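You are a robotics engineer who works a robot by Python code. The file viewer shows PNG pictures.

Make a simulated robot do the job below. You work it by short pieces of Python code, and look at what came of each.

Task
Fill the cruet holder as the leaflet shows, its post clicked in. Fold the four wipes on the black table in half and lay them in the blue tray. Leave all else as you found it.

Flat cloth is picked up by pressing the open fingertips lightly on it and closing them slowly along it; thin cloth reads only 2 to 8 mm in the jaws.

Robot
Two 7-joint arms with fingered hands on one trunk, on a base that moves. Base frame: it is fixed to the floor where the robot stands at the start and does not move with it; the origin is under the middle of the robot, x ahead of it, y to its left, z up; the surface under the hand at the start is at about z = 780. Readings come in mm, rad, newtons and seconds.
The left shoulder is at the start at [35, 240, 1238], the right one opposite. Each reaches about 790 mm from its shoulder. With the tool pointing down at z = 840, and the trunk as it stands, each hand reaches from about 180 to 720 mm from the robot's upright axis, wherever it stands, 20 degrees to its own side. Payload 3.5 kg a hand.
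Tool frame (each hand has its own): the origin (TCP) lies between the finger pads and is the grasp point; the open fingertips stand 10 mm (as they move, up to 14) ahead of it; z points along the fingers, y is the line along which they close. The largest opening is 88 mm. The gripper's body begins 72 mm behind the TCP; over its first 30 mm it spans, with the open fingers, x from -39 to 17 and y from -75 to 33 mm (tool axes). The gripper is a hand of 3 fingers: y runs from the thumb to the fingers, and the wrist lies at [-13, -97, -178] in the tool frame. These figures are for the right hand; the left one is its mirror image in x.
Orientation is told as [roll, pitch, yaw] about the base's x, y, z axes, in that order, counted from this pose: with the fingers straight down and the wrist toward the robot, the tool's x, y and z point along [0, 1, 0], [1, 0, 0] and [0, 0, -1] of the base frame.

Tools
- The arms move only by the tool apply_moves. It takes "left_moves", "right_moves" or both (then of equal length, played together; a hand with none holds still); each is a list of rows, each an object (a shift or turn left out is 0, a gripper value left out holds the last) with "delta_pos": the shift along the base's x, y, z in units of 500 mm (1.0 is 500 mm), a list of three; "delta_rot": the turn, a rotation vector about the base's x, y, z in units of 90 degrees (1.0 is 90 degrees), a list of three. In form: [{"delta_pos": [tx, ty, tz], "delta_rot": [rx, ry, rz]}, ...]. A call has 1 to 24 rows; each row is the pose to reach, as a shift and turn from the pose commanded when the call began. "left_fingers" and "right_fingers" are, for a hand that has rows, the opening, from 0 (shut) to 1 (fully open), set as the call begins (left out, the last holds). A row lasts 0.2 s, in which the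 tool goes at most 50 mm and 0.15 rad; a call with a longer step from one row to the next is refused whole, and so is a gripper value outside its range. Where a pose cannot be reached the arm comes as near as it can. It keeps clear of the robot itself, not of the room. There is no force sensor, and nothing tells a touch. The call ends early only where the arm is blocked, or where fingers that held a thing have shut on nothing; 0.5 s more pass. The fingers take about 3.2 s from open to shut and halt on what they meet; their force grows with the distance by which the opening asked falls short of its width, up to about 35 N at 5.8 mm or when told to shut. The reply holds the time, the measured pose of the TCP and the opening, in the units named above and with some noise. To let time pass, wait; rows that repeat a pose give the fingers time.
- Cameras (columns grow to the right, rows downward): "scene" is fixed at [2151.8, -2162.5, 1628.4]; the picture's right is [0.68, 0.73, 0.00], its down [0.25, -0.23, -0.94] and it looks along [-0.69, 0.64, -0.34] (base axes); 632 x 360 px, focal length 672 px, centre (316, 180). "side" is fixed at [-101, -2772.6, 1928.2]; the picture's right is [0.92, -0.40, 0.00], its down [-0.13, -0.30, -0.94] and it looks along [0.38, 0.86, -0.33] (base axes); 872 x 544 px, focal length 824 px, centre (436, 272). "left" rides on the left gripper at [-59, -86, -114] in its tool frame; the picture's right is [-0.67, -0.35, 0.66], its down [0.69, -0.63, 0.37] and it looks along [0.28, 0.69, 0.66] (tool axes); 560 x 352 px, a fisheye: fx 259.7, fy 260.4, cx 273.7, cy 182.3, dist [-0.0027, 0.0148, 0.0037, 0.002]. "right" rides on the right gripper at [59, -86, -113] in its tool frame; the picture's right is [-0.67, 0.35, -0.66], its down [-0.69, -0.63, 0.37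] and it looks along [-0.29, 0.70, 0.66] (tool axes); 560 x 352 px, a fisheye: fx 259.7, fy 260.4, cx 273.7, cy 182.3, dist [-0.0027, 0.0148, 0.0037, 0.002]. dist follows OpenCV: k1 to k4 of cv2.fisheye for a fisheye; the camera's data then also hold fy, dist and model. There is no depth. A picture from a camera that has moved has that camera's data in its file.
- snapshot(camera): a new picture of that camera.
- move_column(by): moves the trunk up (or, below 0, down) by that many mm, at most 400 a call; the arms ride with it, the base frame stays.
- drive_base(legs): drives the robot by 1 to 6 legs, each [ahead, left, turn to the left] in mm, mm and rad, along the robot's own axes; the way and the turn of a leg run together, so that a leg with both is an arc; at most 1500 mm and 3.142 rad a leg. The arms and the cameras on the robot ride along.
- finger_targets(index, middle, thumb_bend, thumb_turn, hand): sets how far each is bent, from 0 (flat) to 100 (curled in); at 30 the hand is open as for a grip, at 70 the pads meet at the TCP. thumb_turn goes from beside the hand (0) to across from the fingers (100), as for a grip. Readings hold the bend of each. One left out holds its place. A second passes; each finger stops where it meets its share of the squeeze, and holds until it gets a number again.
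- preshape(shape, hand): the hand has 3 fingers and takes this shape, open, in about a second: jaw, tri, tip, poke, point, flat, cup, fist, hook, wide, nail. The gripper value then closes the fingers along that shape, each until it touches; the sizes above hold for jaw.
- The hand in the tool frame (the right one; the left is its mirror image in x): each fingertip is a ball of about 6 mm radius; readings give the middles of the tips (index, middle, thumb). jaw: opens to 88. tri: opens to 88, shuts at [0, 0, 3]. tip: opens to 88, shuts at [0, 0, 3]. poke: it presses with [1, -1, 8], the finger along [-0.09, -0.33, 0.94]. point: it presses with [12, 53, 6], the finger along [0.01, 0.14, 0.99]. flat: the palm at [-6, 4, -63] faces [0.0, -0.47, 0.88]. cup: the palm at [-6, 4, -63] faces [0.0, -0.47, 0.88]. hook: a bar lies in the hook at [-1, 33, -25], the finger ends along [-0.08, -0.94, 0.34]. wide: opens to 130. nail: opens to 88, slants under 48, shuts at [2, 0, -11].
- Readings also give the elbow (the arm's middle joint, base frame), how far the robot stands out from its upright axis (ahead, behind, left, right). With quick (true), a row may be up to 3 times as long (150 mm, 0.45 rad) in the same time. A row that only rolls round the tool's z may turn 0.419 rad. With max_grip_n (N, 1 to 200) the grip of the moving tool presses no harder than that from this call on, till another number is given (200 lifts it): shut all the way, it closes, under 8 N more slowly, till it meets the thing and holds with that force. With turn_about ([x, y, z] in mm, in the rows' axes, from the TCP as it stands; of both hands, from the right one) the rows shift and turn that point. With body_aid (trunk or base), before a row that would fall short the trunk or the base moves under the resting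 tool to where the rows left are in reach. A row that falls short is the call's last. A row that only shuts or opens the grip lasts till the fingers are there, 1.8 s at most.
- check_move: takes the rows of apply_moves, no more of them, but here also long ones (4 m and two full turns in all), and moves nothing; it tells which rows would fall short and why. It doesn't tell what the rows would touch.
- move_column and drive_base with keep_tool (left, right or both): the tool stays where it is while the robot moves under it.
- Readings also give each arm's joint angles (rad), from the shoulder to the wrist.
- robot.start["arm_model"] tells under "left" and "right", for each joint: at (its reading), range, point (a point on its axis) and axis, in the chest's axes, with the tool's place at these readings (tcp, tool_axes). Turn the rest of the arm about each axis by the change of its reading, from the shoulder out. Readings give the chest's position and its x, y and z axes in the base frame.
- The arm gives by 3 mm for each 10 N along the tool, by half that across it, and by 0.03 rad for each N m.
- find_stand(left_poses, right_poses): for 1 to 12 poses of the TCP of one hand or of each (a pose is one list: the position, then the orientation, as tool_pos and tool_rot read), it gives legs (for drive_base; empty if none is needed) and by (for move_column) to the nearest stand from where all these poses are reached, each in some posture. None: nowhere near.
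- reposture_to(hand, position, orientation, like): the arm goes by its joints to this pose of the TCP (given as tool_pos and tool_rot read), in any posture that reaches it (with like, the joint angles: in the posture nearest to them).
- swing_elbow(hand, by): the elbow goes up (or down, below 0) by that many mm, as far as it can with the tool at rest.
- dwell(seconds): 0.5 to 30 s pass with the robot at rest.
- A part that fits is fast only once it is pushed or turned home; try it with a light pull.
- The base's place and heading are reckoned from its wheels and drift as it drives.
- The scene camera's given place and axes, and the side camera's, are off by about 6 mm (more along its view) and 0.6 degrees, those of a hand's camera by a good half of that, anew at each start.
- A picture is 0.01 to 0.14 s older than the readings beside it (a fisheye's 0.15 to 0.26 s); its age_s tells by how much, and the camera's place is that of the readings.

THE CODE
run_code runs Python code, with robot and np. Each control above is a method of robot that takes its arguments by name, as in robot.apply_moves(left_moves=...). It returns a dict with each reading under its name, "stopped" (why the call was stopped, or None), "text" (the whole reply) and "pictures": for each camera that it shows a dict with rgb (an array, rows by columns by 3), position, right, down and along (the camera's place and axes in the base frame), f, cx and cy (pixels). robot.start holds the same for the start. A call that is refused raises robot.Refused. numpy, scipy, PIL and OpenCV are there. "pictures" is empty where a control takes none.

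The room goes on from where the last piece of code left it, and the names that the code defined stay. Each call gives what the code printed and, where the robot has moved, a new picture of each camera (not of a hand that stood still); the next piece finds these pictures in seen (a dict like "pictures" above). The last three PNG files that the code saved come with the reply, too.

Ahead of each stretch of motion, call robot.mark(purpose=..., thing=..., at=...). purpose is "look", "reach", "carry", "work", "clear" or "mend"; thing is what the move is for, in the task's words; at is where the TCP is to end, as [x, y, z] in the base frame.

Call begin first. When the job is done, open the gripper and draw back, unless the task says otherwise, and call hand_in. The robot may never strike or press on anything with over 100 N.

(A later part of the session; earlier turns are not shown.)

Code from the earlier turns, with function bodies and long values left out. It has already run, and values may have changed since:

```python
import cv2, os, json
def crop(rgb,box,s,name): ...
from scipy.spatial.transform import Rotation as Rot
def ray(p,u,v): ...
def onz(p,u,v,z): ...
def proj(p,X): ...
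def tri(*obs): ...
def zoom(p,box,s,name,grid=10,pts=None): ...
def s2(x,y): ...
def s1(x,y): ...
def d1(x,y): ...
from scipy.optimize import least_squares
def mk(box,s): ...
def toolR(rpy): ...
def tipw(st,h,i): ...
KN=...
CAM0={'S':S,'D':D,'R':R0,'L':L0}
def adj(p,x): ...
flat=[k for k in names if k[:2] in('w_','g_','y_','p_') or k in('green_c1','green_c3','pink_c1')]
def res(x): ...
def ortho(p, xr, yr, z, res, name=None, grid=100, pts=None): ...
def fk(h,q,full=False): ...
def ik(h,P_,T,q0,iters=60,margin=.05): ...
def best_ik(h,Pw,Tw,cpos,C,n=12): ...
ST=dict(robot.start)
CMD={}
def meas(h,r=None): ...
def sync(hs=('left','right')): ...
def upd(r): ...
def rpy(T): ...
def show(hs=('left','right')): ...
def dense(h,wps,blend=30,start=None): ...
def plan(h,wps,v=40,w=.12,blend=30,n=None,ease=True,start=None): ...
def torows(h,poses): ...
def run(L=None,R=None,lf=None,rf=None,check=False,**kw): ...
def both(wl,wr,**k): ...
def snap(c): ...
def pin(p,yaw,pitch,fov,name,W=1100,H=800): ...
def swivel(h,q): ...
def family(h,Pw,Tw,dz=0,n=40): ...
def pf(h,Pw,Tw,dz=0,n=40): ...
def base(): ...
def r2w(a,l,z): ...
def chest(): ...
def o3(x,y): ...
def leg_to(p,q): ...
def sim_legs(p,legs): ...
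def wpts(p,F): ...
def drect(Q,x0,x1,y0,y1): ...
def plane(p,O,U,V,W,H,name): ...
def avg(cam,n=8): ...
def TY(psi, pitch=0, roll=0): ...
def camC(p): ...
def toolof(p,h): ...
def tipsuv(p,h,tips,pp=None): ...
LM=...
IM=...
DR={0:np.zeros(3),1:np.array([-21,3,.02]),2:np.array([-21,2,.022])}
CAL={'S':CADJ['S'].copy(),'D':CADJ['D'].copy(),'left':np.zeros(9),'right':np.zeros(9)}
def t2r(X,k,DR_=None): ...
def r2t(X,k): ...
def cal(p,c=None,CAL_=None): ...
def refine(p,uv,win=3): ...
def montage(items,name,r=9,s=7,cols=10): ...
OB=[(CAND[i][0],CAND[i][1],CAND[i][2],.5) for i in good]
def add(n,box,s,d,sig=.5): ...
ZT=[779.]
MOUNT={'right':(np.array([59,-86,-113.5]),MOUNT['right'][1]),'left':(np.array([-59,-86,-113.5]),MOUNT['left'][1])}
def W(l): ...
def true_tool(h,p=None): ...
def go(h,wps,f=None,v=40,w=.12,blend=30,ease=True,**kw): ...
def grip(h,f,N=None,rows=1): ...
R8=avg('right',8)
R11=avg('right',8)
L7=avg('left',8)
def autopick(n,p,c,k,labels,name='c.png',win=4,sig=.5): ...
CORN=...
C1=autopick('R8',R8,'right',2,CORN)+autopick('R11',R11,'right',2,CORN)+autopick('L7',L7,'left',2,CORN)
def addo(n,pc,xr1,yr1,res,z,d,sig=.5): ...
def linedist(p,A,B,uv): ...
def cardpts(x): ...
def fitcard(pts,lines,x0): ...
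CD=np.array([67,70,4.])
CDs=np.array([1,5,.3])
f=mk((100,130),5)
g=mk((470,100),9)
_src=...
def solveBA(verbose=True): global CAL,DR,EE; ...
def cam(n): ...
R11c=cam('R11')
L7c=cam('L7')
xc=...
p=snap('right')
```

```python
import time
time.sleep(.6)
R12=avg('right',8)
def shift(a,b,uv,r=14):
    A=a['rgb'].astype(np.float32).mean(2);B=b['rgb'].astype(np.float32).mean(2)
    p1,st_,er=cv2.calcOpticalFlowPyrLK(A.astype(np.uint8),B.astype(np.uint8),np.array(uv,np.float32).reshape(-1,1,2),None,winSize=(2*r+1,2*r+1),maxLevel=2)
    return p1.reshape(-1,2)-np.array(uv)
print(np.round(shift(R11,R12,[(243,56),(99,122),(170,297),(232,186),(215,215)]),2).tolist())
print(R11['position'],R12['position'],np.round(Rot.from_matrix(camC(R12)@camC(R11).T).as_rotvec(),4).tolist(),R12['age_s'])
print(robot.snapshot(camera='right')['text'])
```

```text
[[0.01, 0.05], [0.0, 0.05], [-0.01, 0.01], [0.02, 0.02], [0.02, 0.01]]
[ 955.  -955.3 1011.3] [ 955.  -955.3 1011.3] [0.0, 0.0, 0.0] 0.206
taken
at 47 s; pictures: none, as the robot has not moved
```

```python
def plan(h,wps,v=40,w=.12,blend=30,n=None,ease=True,start=None):
    X,Rs=dense(h,wps,blend,start)
    ds=np.maximum(np.linalg.norm(np.diff(X,axis=0),axis=1)/v,(Rs[1:]*Rs[:-1].inv()).magnitude()/w)+1e-9
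    s=np.r_[0,np.cumsum(ds)]; L=s[-1]
    if n is None: n=max(1,int(np.ceil(L+((1.8 if L>2 else 1) if ease else 0)-1e-3)))
    wt=np.ones(n)
    if ease and n>3: wt[0]=.6;wt[-2]=.5;wt[-1]=.1
    elif ease and n>1: wt[-1]=.15
    t=np.cumsum(wt)/wt.sum()*L
    idx=np.clip(np.searchsorted(s,t-1e-9),0,len(s)-1); idx[-1]=len(s)-1
    return [(X[i],Rs[int(i)].as_matrix()) for i in idx]
def correct(h,Xnow,Rcorr,Xgoal):
    p,T=CMD[h]; return np.array(Xgoal)+Rcorr@(p-np.array(Xnow)),Rcorr@T
SLOT=np.array([865.3,-898,830.4]); Rslot=Rot.from_euler('z',2.35,degrees=True).as_matrix()
Rc_=Rslot@Rot.from_rotvec(xc[3:6]).as_matrix().T
tg=correct('right',xc[:3],Rc_,SLOT+[0,0,7]); print(tg[0],rpy(tg[1]))
go('right',[tg],v=8,w=.07); show(['right']); print(ST['right_fingertips'])
R13=avg('right',8); L8=avg('left',8)
zoom(R13,(130,160,300,320),7,'a.png')
zoom(L8,(500,110,560,200),12,'b.png')
```

```text
[ 862.9 -896.   890.5] [-0.1 -0.1  3. ]
right pos [863.5, -897.1, 891.2] rot [-0.066, -0.054, 3.033] w 0.0 elb [1034.0, -629.0, 1027.0] q [0.721, 0.414, -1.075, 1.936, 0.845, -2.185, 2.135] | cmd [ 862.9 -896.   890.5]
t 48.0 base [1281.6, -934.1, -3.109] chest [1292.1, -934.7, 1240.1] stopped None
[[8.6, 2.3, 3.9], [-8.6, 4.3, 3.0], [2.8, -9.5, 2.1]]
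at 48 s; pictures: scene, right, side, a.png, b.png
```

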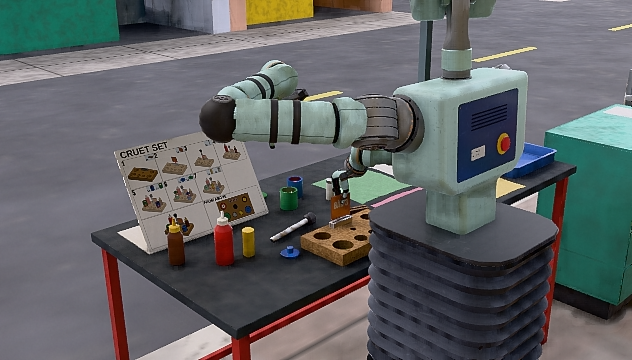

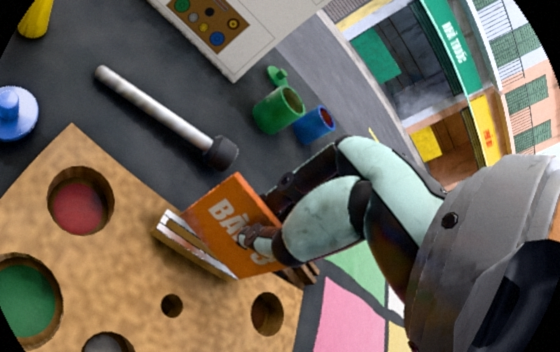

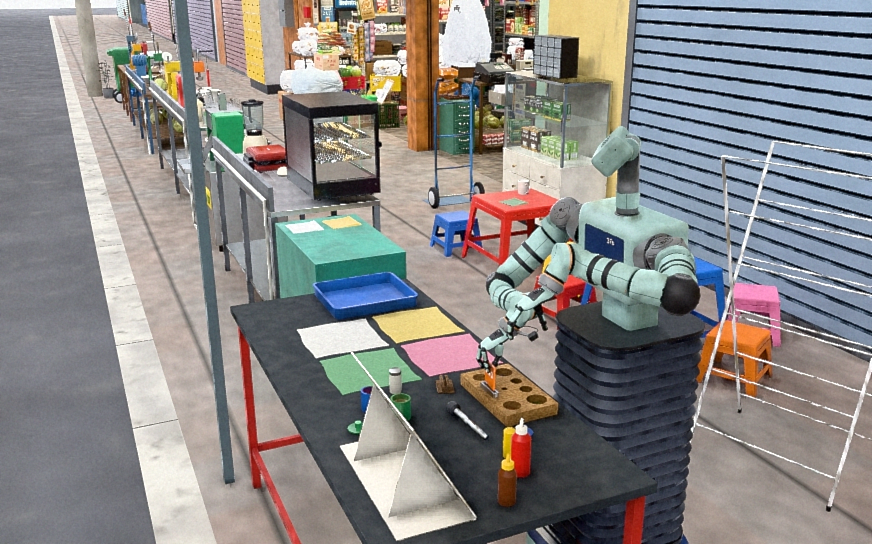

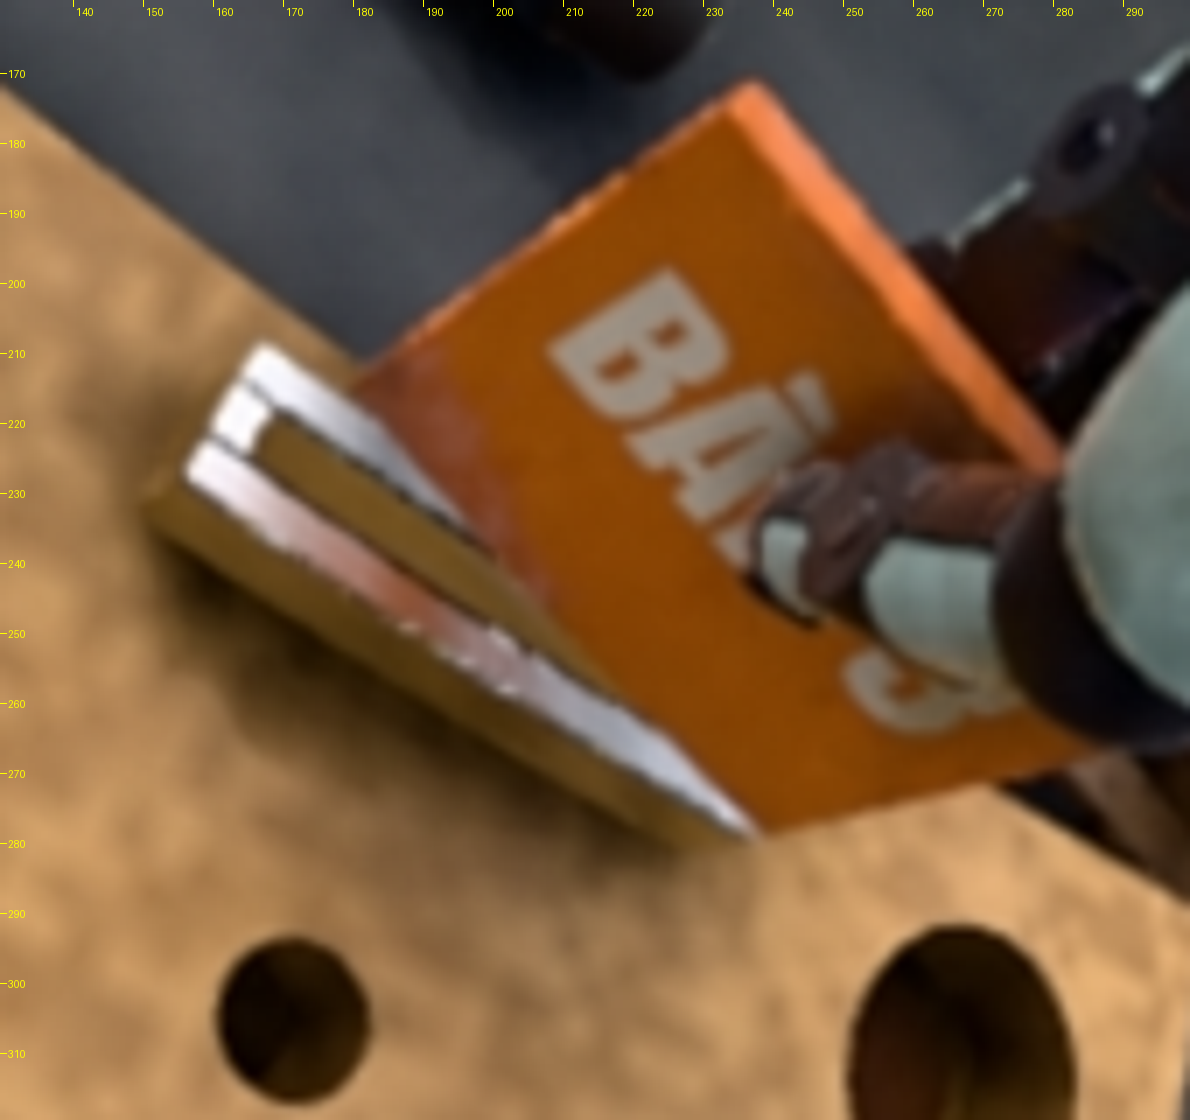

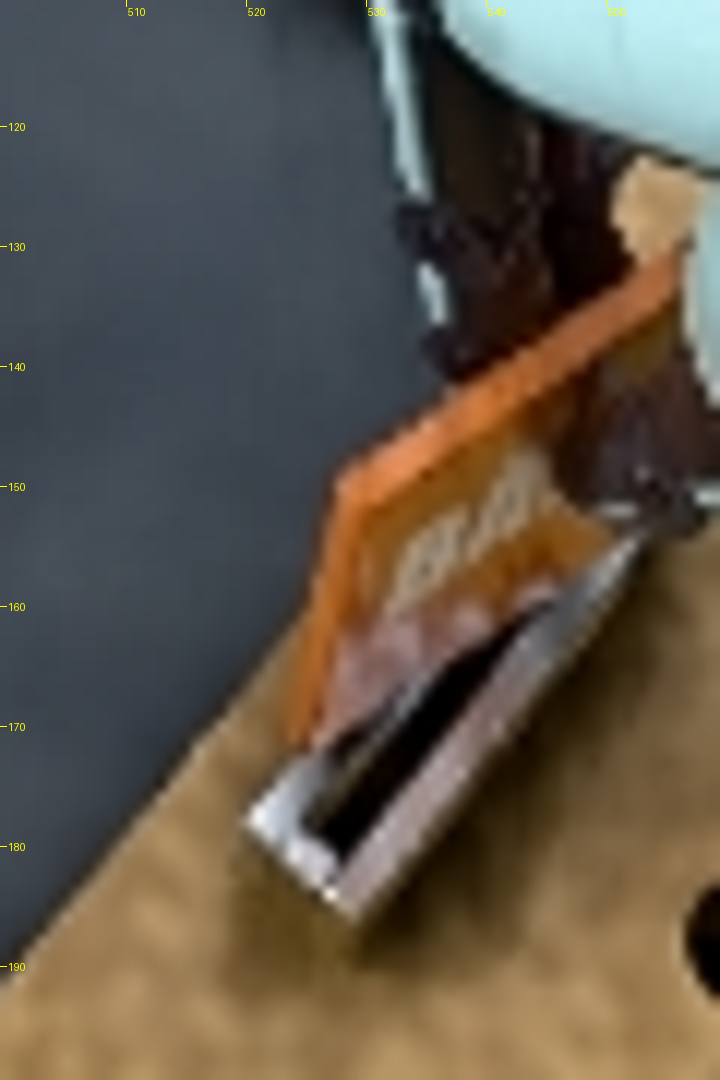

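```python
f=mk((130,160),7);g=mk((500,110),12)
R13c=cal(R13);L8c=cal(L8)
xc=fitcard([(R13c,(1,-1,1),f(723,106)),(R13c,(-1,-1,1),f(754,75)),(R13c,(1,-1,0),f(354,392)),(R13c,(1,1,0),f(763,838)),(L8c,(0,-1,0),g(300,745)),(L8c,(0,-1,1),g(350,488))],
  [(R13c,(1,-1,1),(1,1,1),f(1030,465)),(R13c,(1,1,0),(1,1,1),f(1095,748)),(L8c,(0,-1,1),(0,1,1),g(670,272))],np.r_[865,-897,845,0,0,0,CD])
grip('right',0,N=5); show(['right']); print(ST['right_fingertips'],ST['right_bend'])
R14=avg('right',6); L9=avg('left',6)
zoom(R14,(130,160,300,320),7,'a.png')
zoom(L9,(500,110,560,200),12,'b.png')
```

```text
res [ 0.4 -1.1 -0.6  0.6 -0.7  0.1  0.1 -0.4  0.2 -1.1  0.5 -0.1 -0.3 -0.7  1.  -1.4 -0.3  0.3] 
bottom [ 866.3 -896.5  839.3] rot deg [  4.1  -0.6 -15.4] dims [65.6 68.6  4.1] ends [ 857.6 -928.1  837. ] [ 875.  -865.   841.7]
right pos [863.5, -897.1, 891.2] rot [-0.066, -0.054, 3.033] w 0.0 elb [1034.0, -629.0, 1027.0] q [0.721, 0.415, -1.075, 1.936, 0.845, -2.185, 2.135] | cmd [ 862.9 -896.   890.5]
t 48.7 base [1281.6, -934.1, -3.109] chest [1292.1, -934.7, 1240.1] stopped None
[[4.9, 3.1, 4.0], [-9.7, 3.3, 3.1], [2.0, -9.4, 2.5]] [69.0, 71.0, 67.0, 100.0]
at 49 s; pictures: scene, side, a.png, b.png
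```

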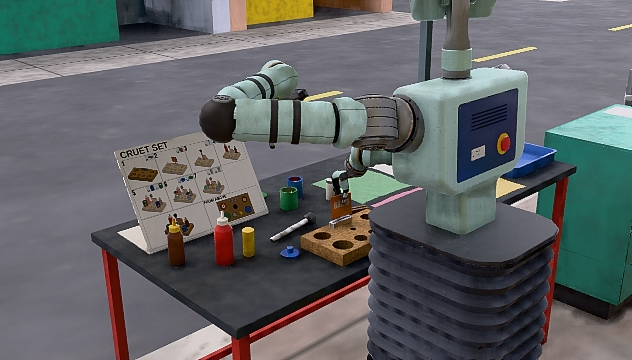

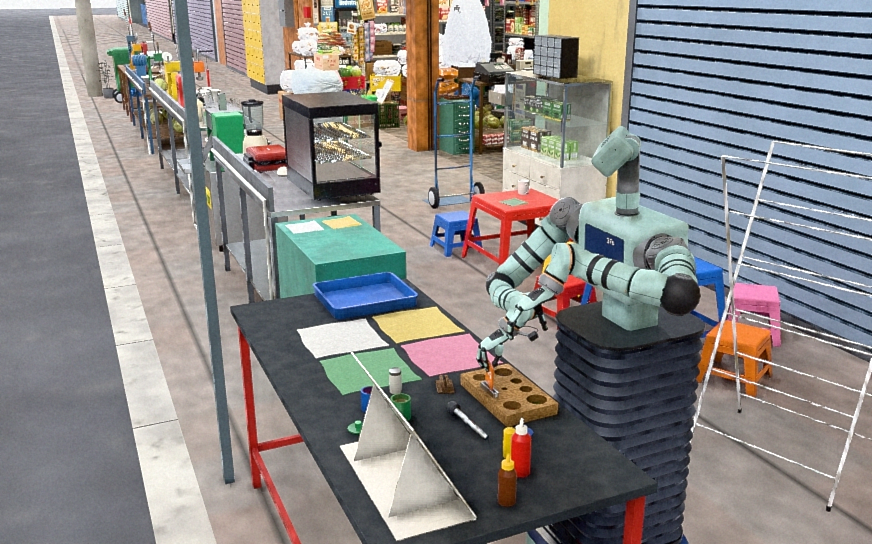

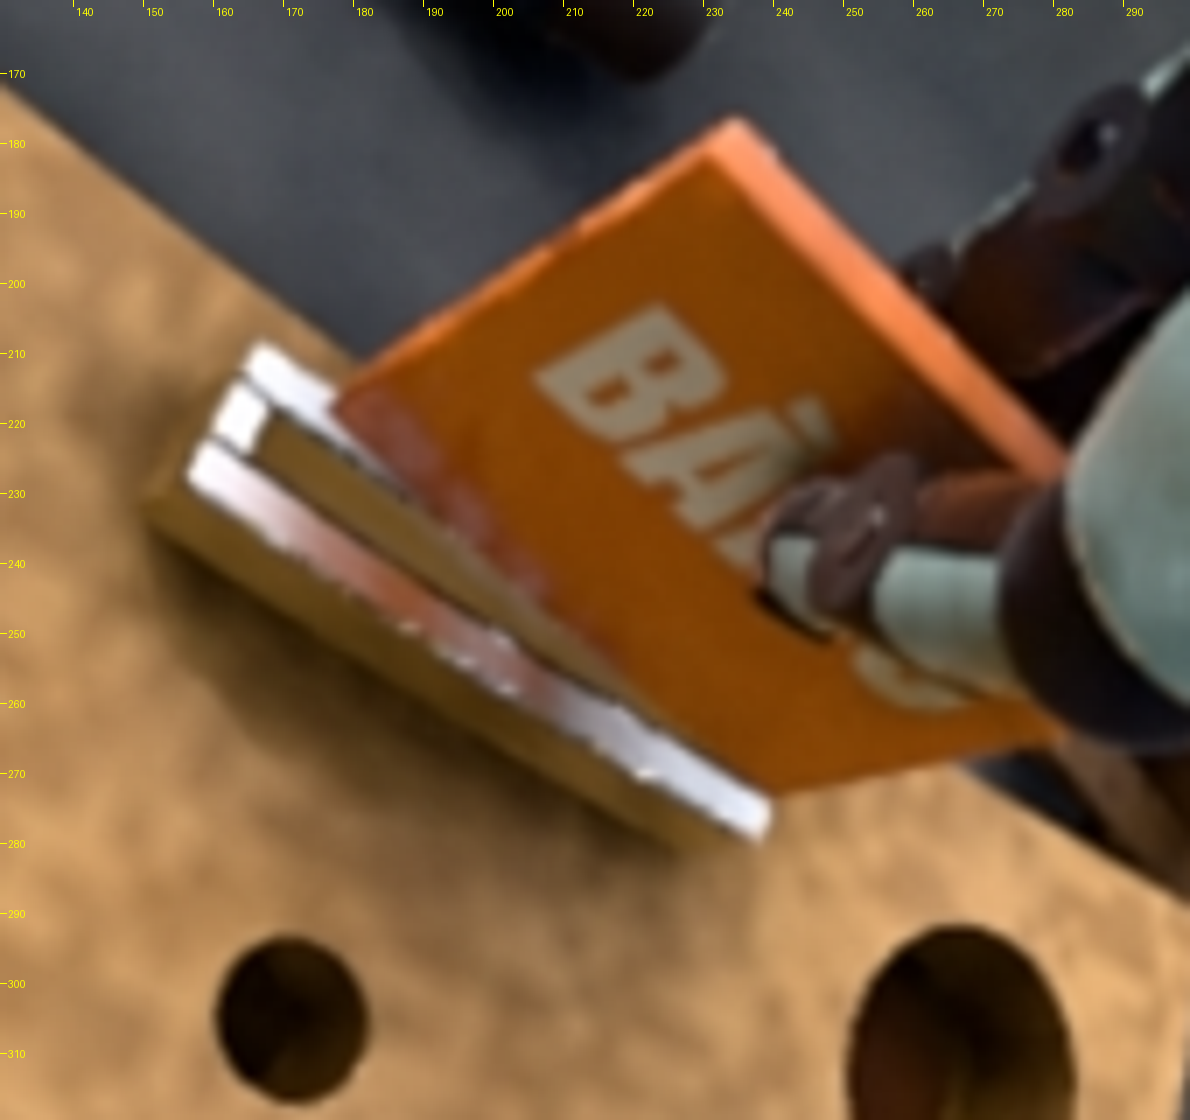

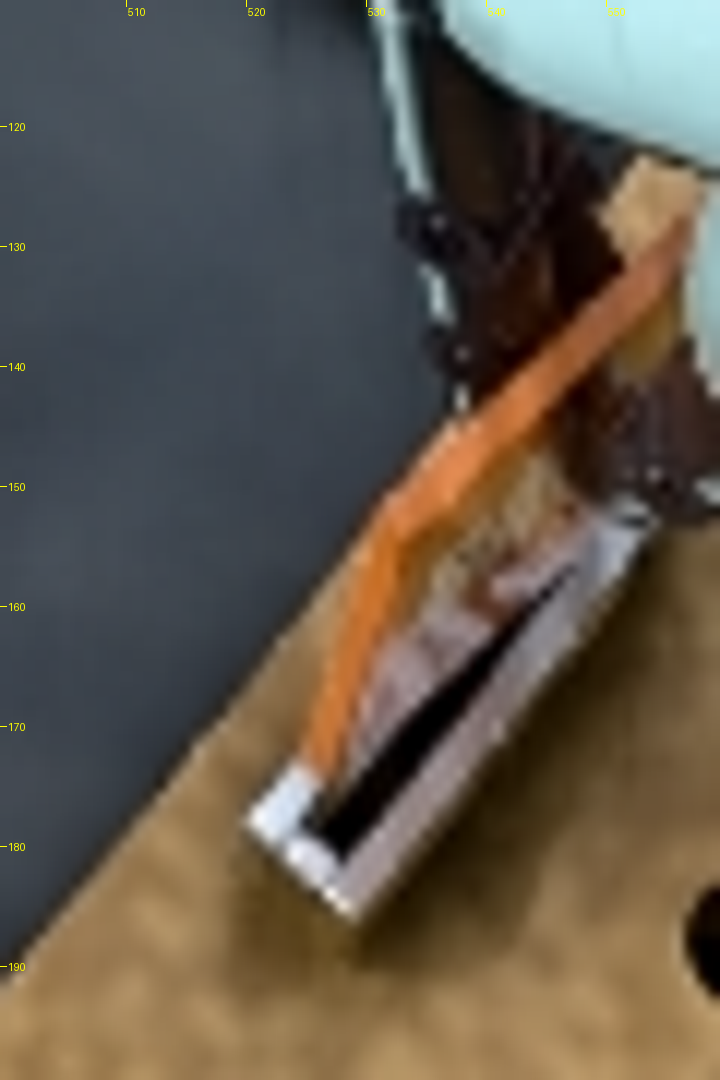

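```python
upd(robot.dwell(seconds=.5)); print(ST['right_fingertips'],ST['right_bend'],ST['clock'])
R15=avg('right',6); L10=avg('left',6)
print(np.round(shift(R14,R15,[(234,178),(215,215),(178,218),(239,273)],8),2).tolist())
zoom(R15,(130,160,300,320),7,'a.png')
zoom(L10,(500,110,560,200),12,'b.png')
```

```text
[[4.9, 3.1, 4.0], [-9.7, 3.3, 3.1], [1.4, -9.8, 2.6]] [69.0, 71.0, 67.0, 100.0] 49.2
[[-0.56, 2.44], [0.46, 1.53], [0.61, 0.44], [-0.01, -0.02]]
at 49 s; pictures: scene, side, a.png, b.png
```

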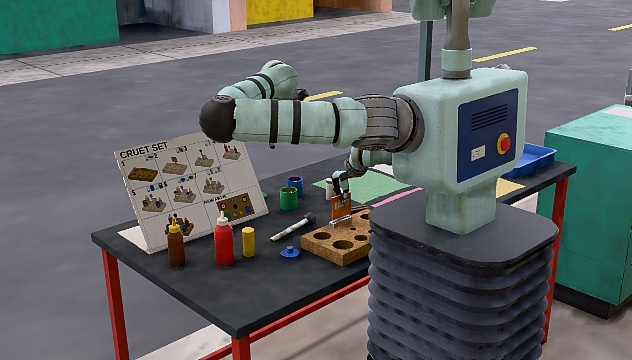

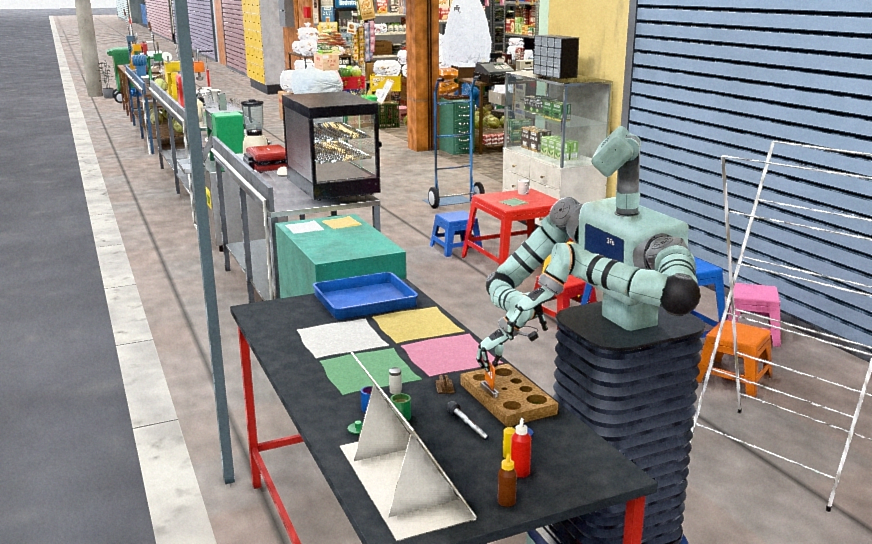

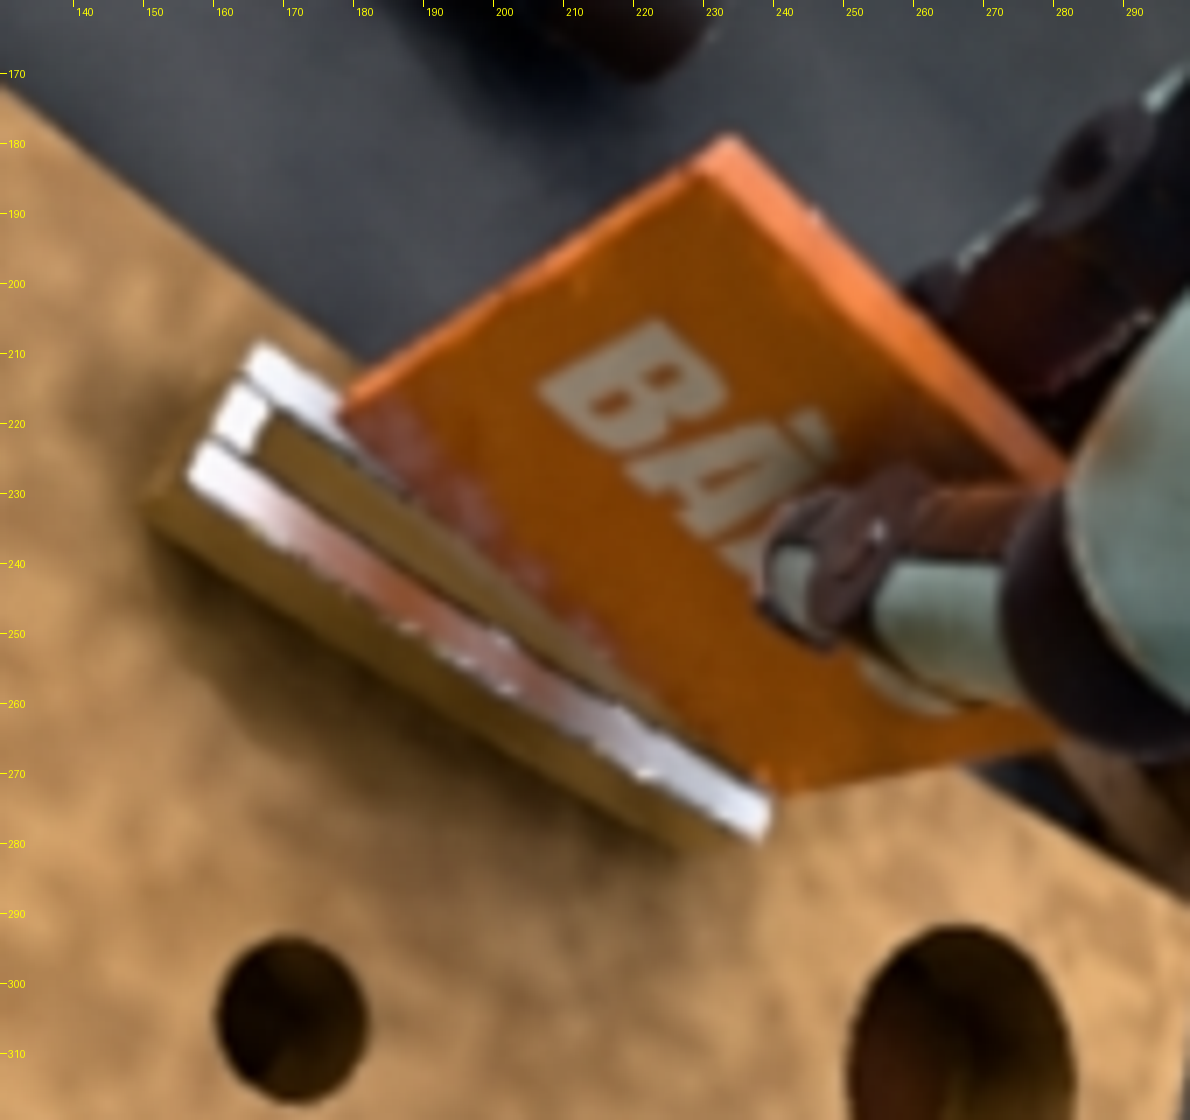

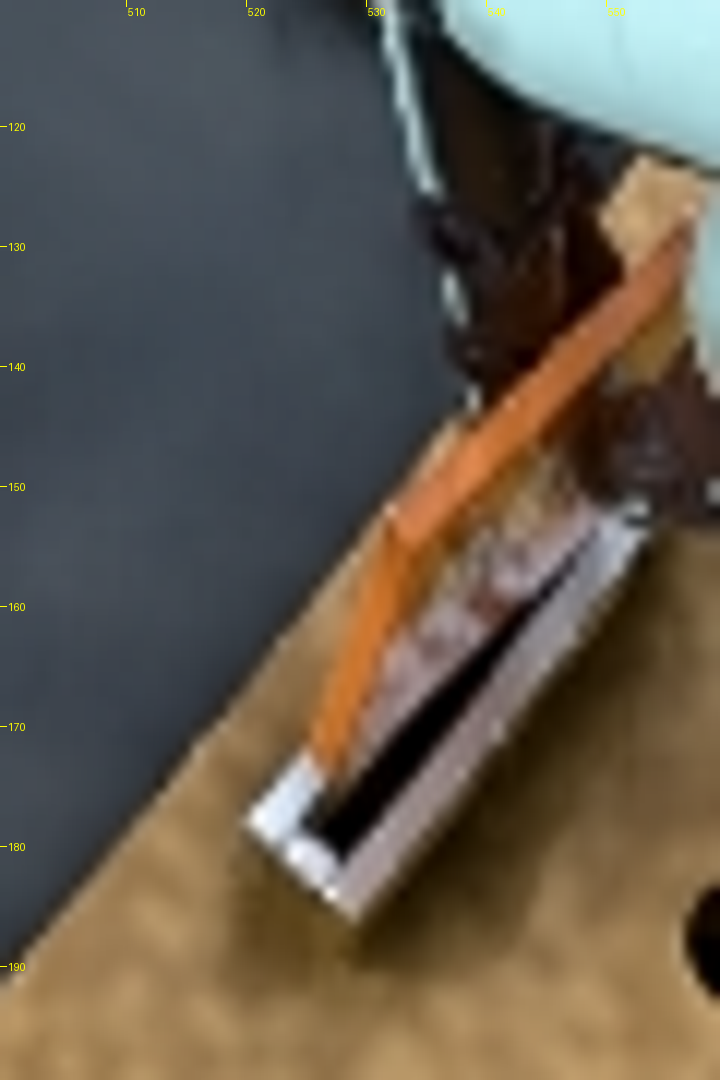

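```python
def reg(p,picks,auto=(),win=4,sp=.7,sr=.004):
    q=cal(p); obs=[(W(l) if isinstance(l,str) else np.array(l),np.array(uv)) for l,uv in picks]
    for l in auto:
        uv=proj(q,W(l))
        if 4<uv[0]<555 and 3<uv[1]<348:
            u2=refine(p,uv,win)
            if np.hypot(*(u2-uv))<4: obs.append((W(l),u2))
    X=np.array([o[0] for o in obs]);U_=np.array([o[1] for o in obs])
    s=least_squares(lambda e:np.r_[((proj(adj(q,e),X)-U_)/.5).ravel(),e[:3]/sp,e[3:]/sr],np.zeros(6),loss='soft_l1',x_scale=[1,1,1,.003,.003,.003])
    print('reg',len(obs),s.x[:3],s.x[3:]*1000,'res px',np.round(np.hypot(*(s.fun[:-6].reshape(-1,2).T*.5)),1))
    return adj(q,s.x)
R15c=reg(R15,[('slot_c',f(265,338)),('slot_d',f(184,476)),('slot_b',f(761,843)),('h_post',f(293,1021))],['holder_nearx_-y','leaf_br','m_c1','m_c2'])
L10c=reg(L10,[('slot_c',g(243,822)),('slot_d',g(352,920))],['holder_nearx_-y','leaf_br','m_c1','m_c2','green_c1'])
CD=np.array([66.5,69,4.1]);CDs=np.array([.7,1,.3])
xc=fitcard([(R15c,(1,-1,1),f(702,172)),(R15c,(-1,-1,1),f(731,131)),(R15c,(1,-1,0),f(341,418)),(R15c,(1,1,0),f(780,798)),(L10c,(0,-1,0),g(320,772)),(L10c,(0,-1,1),g(400,532))],
  [(R15c,(1,-1,1),(1,1,1),f(1020,478)),(R15c,(1,1,0),(1,1,1),f(1050,745)),(L10c,(0,-1,1),(0,1,1),g(670,255))],np.r_[865,-897,840,0,0,0,CD])
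```

```text
reg 8 [ 0.3 -0.2 -0.2] [ 2.2  0.9 -0.2] res px [0.7 0.2 0.3 0.1 0.8 0.5 0.1 0.1]
reg 7 [-0.1  0.1  0. ] [ 0.2 -0.1  0.1] res px [0.  0.1 0.1 0.2 0.2 0.1 0.1]
res [ 0.4 -0.7 -0.7  0.8 -1.7  0.   0.8  0.2 -0.4 -1.7  0.2 -1.4  0.   0.4 -0.9 -0.7  0.   0.6] 
bottom [ 864.6 -895.3  837.6] rot deg [ 3.1  1.5 -6.8] dims [66.  69.   4.3] ends [ 860.7 -928.   835.9] [ 868.5 -862.6  839.3]
at 49 s; pictures: none, as the robot has not moved
```

```python
Rc_=Rslot@Rot.from_rotvec(xc[3:6]).as_matrix().T
tg=correct('right',xc[:3],Rc_,SLOT+[0,0,3.5]); print(tg[0],np.round(rpy(tg[1]),3).tolist())
go('right',[tg],v=8,w=.06); show(['right']); print(ST['right_fingertips'])
R16=avg('right',8); L11=avg('left',8)
zoom(R16,(130,160,300,320),7,'a.png')
zoom(L11,(500,110,560,200),12,'b.png')
```

```text
[ 862.1 -896.3  886.7] [-0.014, -0.025, -3.098]
right pos [863.3, -897.9, 887.2] rot [-0.01, -0.023, -3.1] w 0.0 elb [1025.0, -601.0, 1047.0] q [0.764, 0.525, -1.122, 1.976, 0.824, -1.915, 1.967] | cmd [ 862.1 -896.3  886.7]
t 50.5 base [1281.6, -934.1, -3.109] chest [1292.1, -934.6, 1240.0] stopped None
[[5.3, 1.8, 2.8], [-9.5, 3.7, 3.2], [0.3, -10.8, 3.2]]
at 50 s; pictures: scene, right, side, a.png, b.png
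```

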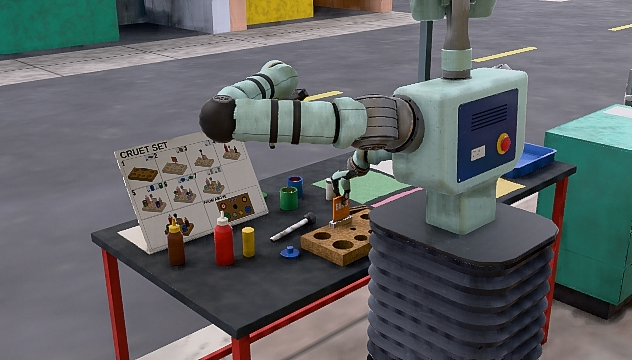

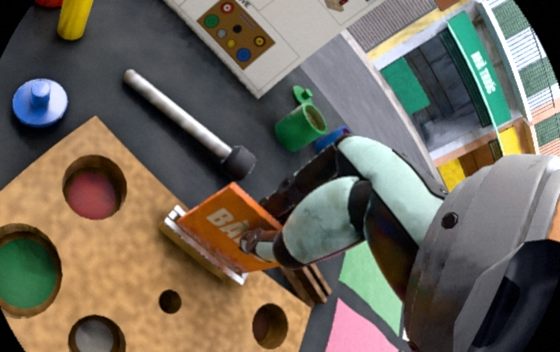

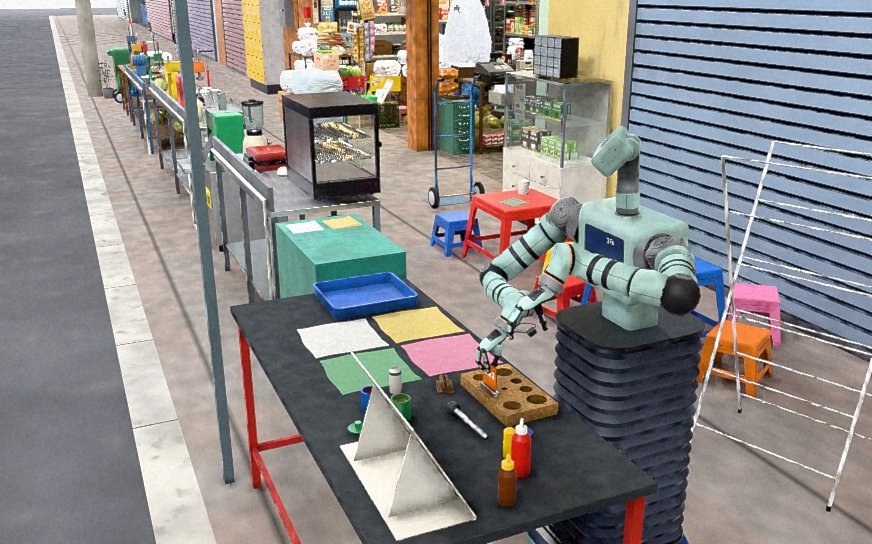

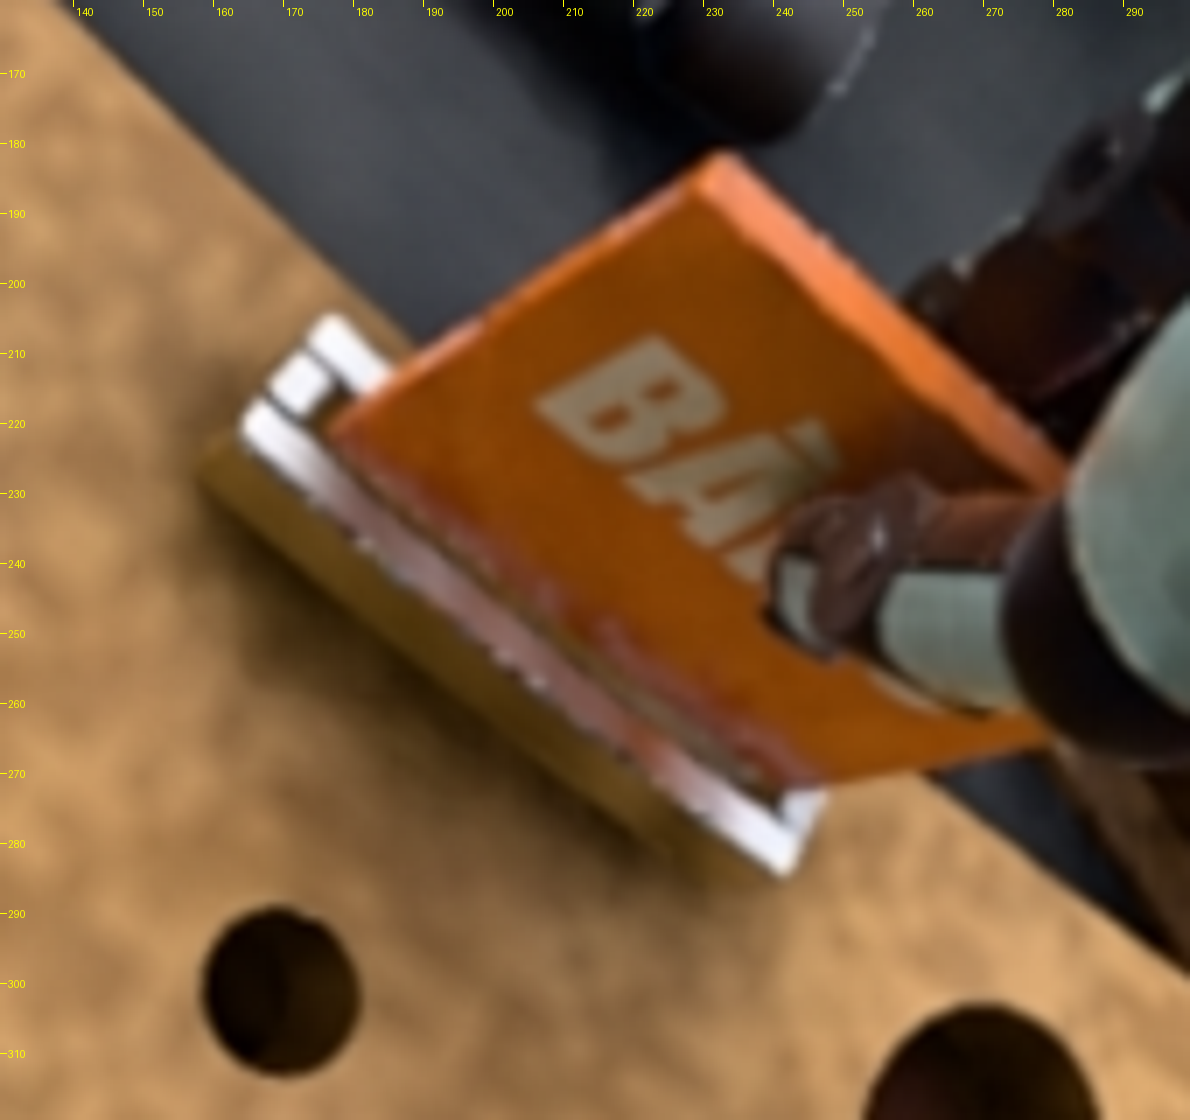

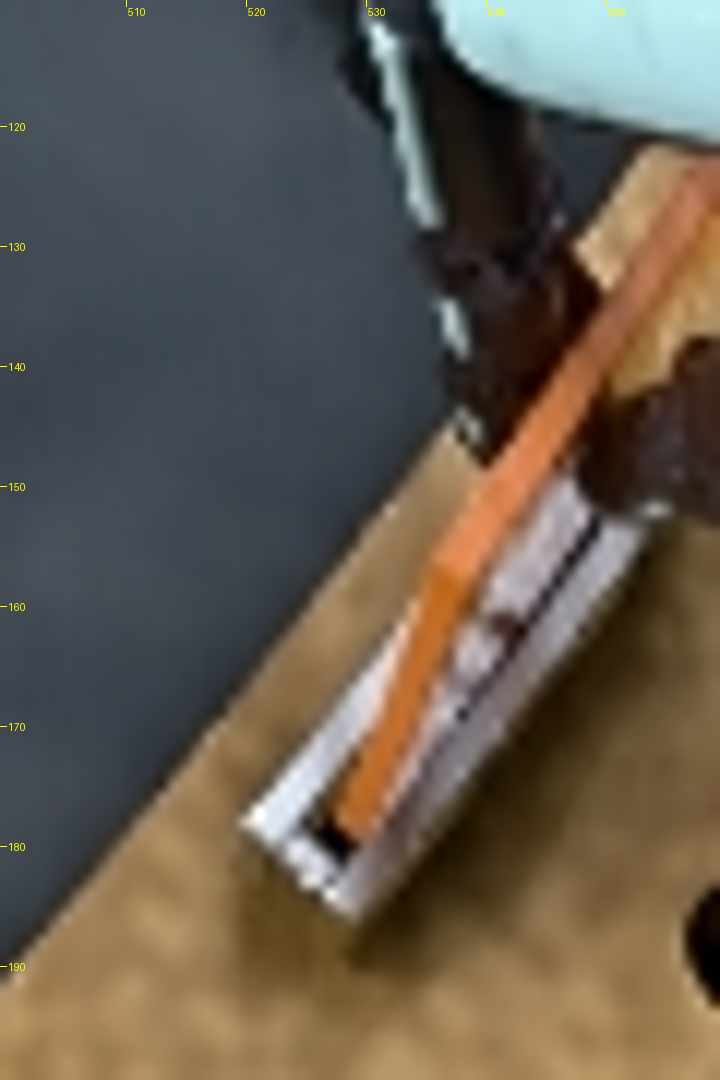

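```python
R16c=reg(R16,[('slot_c',f(333,309)),('slot_d',f(237,428)),('slot_b',f(785,882)),('h_post',f(281,991))],['holder_nearx_-y','leaf_br','m_c1','m_c2'])
L11c=reg(L11,[('slot_c',g(240,823)),('slot_d',g(350,922))],['holder_nearx_-y','leaf_br','m_c1','m_c2','green_c1'])
xc=fitcard([(R16c,(1,-1,1),f(693,187)),(R16c,(-1,-1,1),f(724,147)),(R16c,(1,-1,0),f(329,436)),(R16c,(1,1,0),f(792,790)),(L11c,(0,-1,0),g(350,833)),(L11c,(0,-1,1),g(452,568))],
  [(R16c,(1,-1,1),(1,1,1),f(1020,480)),(R16c,(1,1,0),(1,1,1),f(1045,738)),(L11c,(0,-1,1),(0,1,1),g(700,185))],np.r_[865,-897,840,0,0,0,CD])
```

```text
reg 8 [ 0.8  0.  -0.1] [ 3.3  6.2 -5.5] res px [0.6 0.2 0.4 0.2 0.8 0.4 0.2 0.4]
reg 7 [-0.1  0.1  0. ] [ 0.5 -0.2  0.8] res px [0.2 0.2 0.1 0.2 0.2 0.1 0.2]
res [ 0.7  0.1 -1.3  0.5 -0.5 -0.5 -0.   0.5 -0.  -0.9  0.1 -0.7  0.7  0.1 -0.2 -0.3  0.1  0.8] 
bottom [ 866.1 -897.6  834.4] rot deg [-0.   0.   4.6] dims [66.3 69.1  4.3] ends [ 868.8 -930.7  834.4] [ 863.4 -864.6  834.4]
at 50 s; pictures: none, as the robot has not moved
```

```python
Rc_=Rot.from_euler('z',-2.8,degrees=True).as_matrix()
tg=correct('right',xc[:3],Rc_,SLOT+[0,0,3])
pl=[(tg[0],tg[1])]+[(tg[0]-[0,0,d],tg[1]) for d in(1,2.5,4,5.5,7)]
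run(R=pl); show(['right']); print(ST['right_fingertips'])
R17=avg('right',8); L12=avg('left',8)
zoom(R17,(130,160,300,320),7,'a.png')
zoom(L12,(500,110,560,200),12,'b.png')
```

```text
right pos [862.0, -897.6, 879.3] rot [-0.017, -0.026, 3.14] w 0.0 elb [1028.0, -607.0, 1041.0] q [0.75, 0.501, -1.124, 1.946, 0.801, -1.939, 2.004] | cmd [ 861.4 -896.5  878.7]
t 51.9 base [1281.6, -934.1, -3.109] chest [1292.1, -934.6, 1240.0] stopped None
[[5.3, 1.8, 2.8], [-9.5, 3.7, 3.2], [0.3, -10.8, 3.2]]
at 52 s; pictures: scene, right, side, a.png, b.png
```

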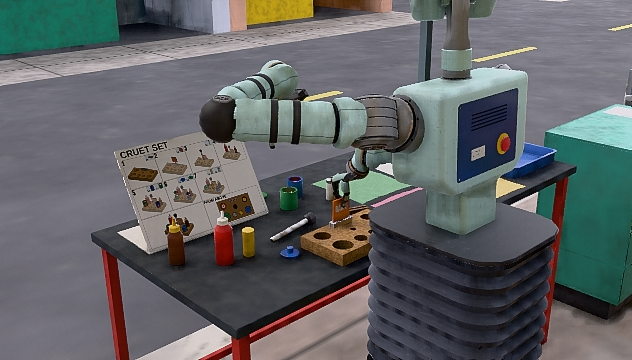

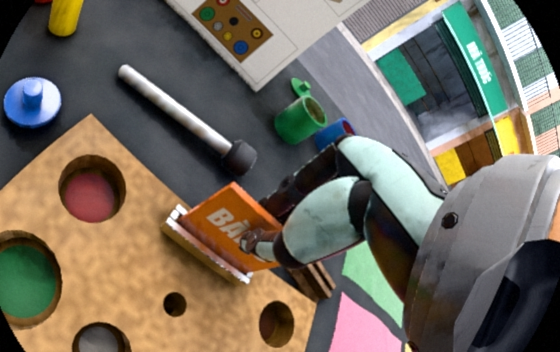

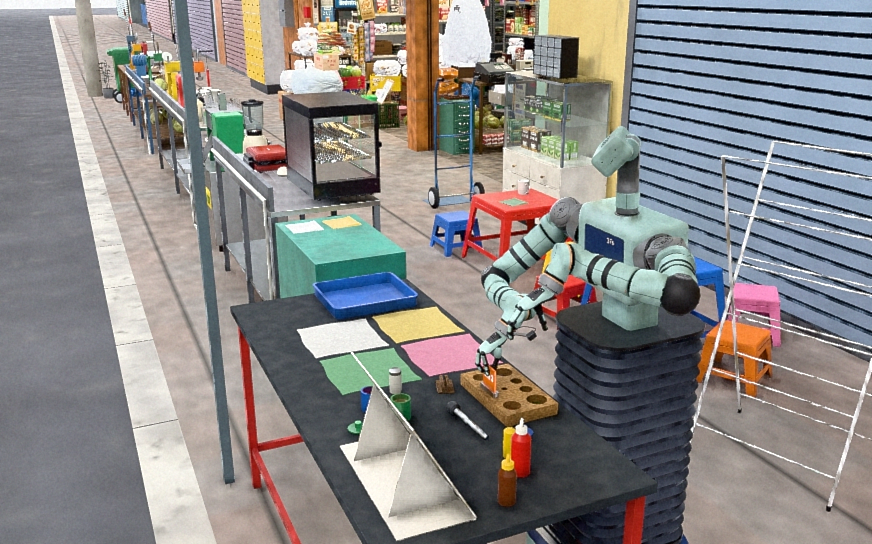

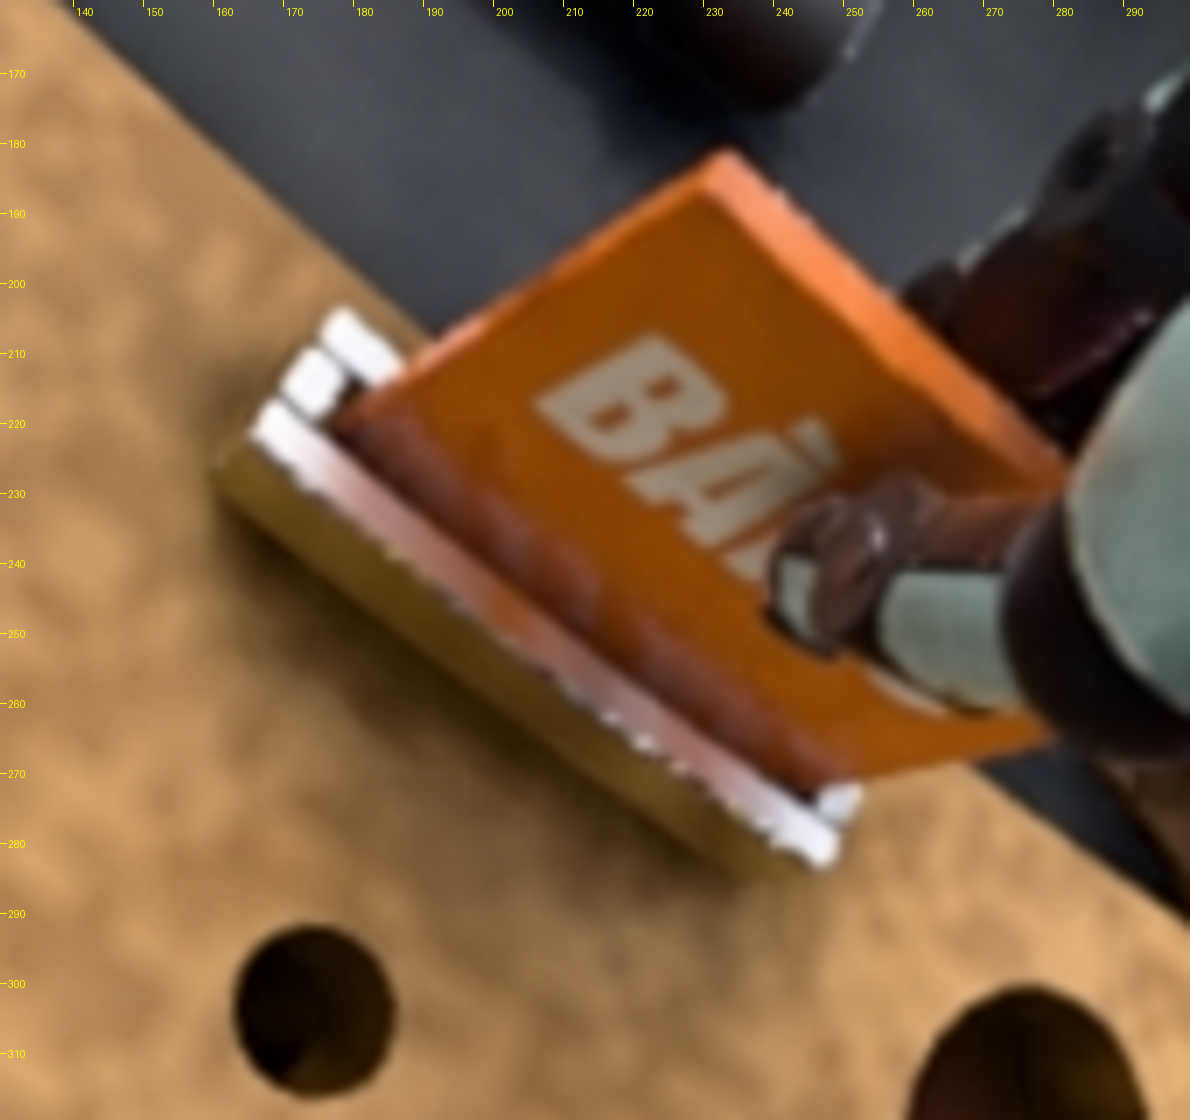

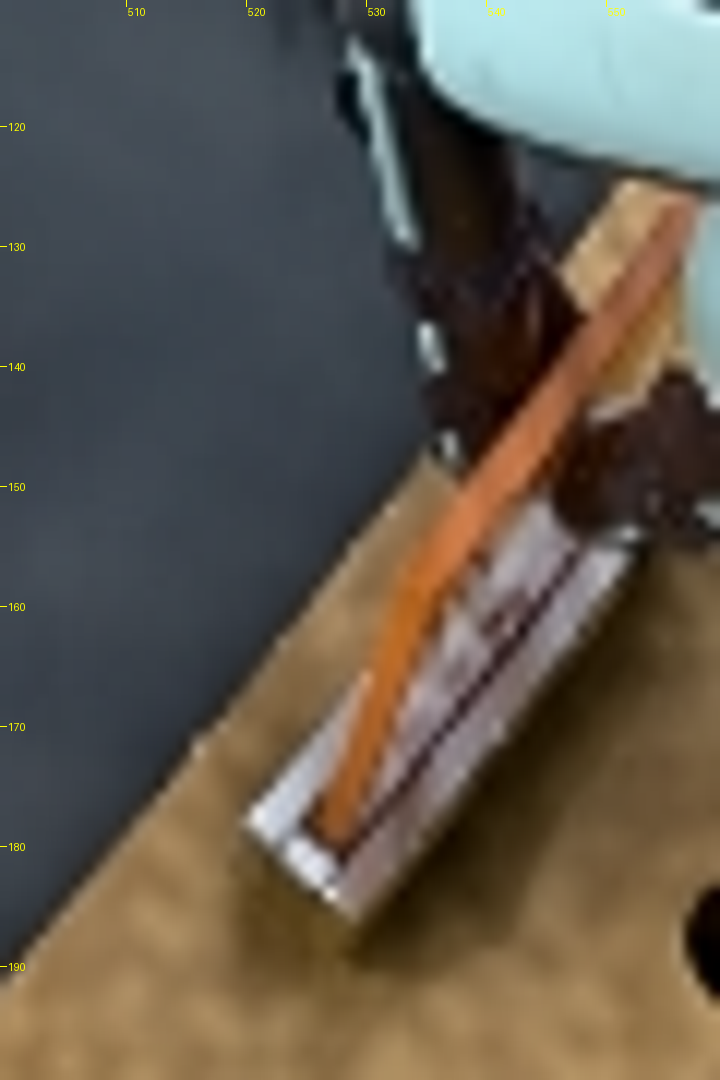

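```python
p,T=CMD['right']
go('right',[(p-[0,0,13],T)],v=4); show(['right']); print(ST['right_fingertips'])
R18=avg('right',6)
print(np.round(shift(R17,R18,[(233,183),(220,215)],7),2).tolist())
zoom(R18,(130,160,300,320),7,'a.png')
```

```text
right pos [862.4, -897.6, 868.0] rot [-0.017, -0.03, 3.142] w 0.0 elb [1029.0, -607.0, 1041.0] q [0.75, 0.503, -1.155, 1.918, 0.768, -1.892, 2.005] | cmd [ 861.4 -896.5  865.7]
t 53.1 base [1281.6, -934.1, -3.109] chest [1292.9, -934.7, 1240.6] stopped None
[[5.3, 1.8, 2.8], [-9.5, 3.7, 3.2], [0.3, -10.8, 3.2]]
[[0.19, -0.48], [0.33, 0.05]]
at 53 s; pictures: scene, right, side, a.png
```

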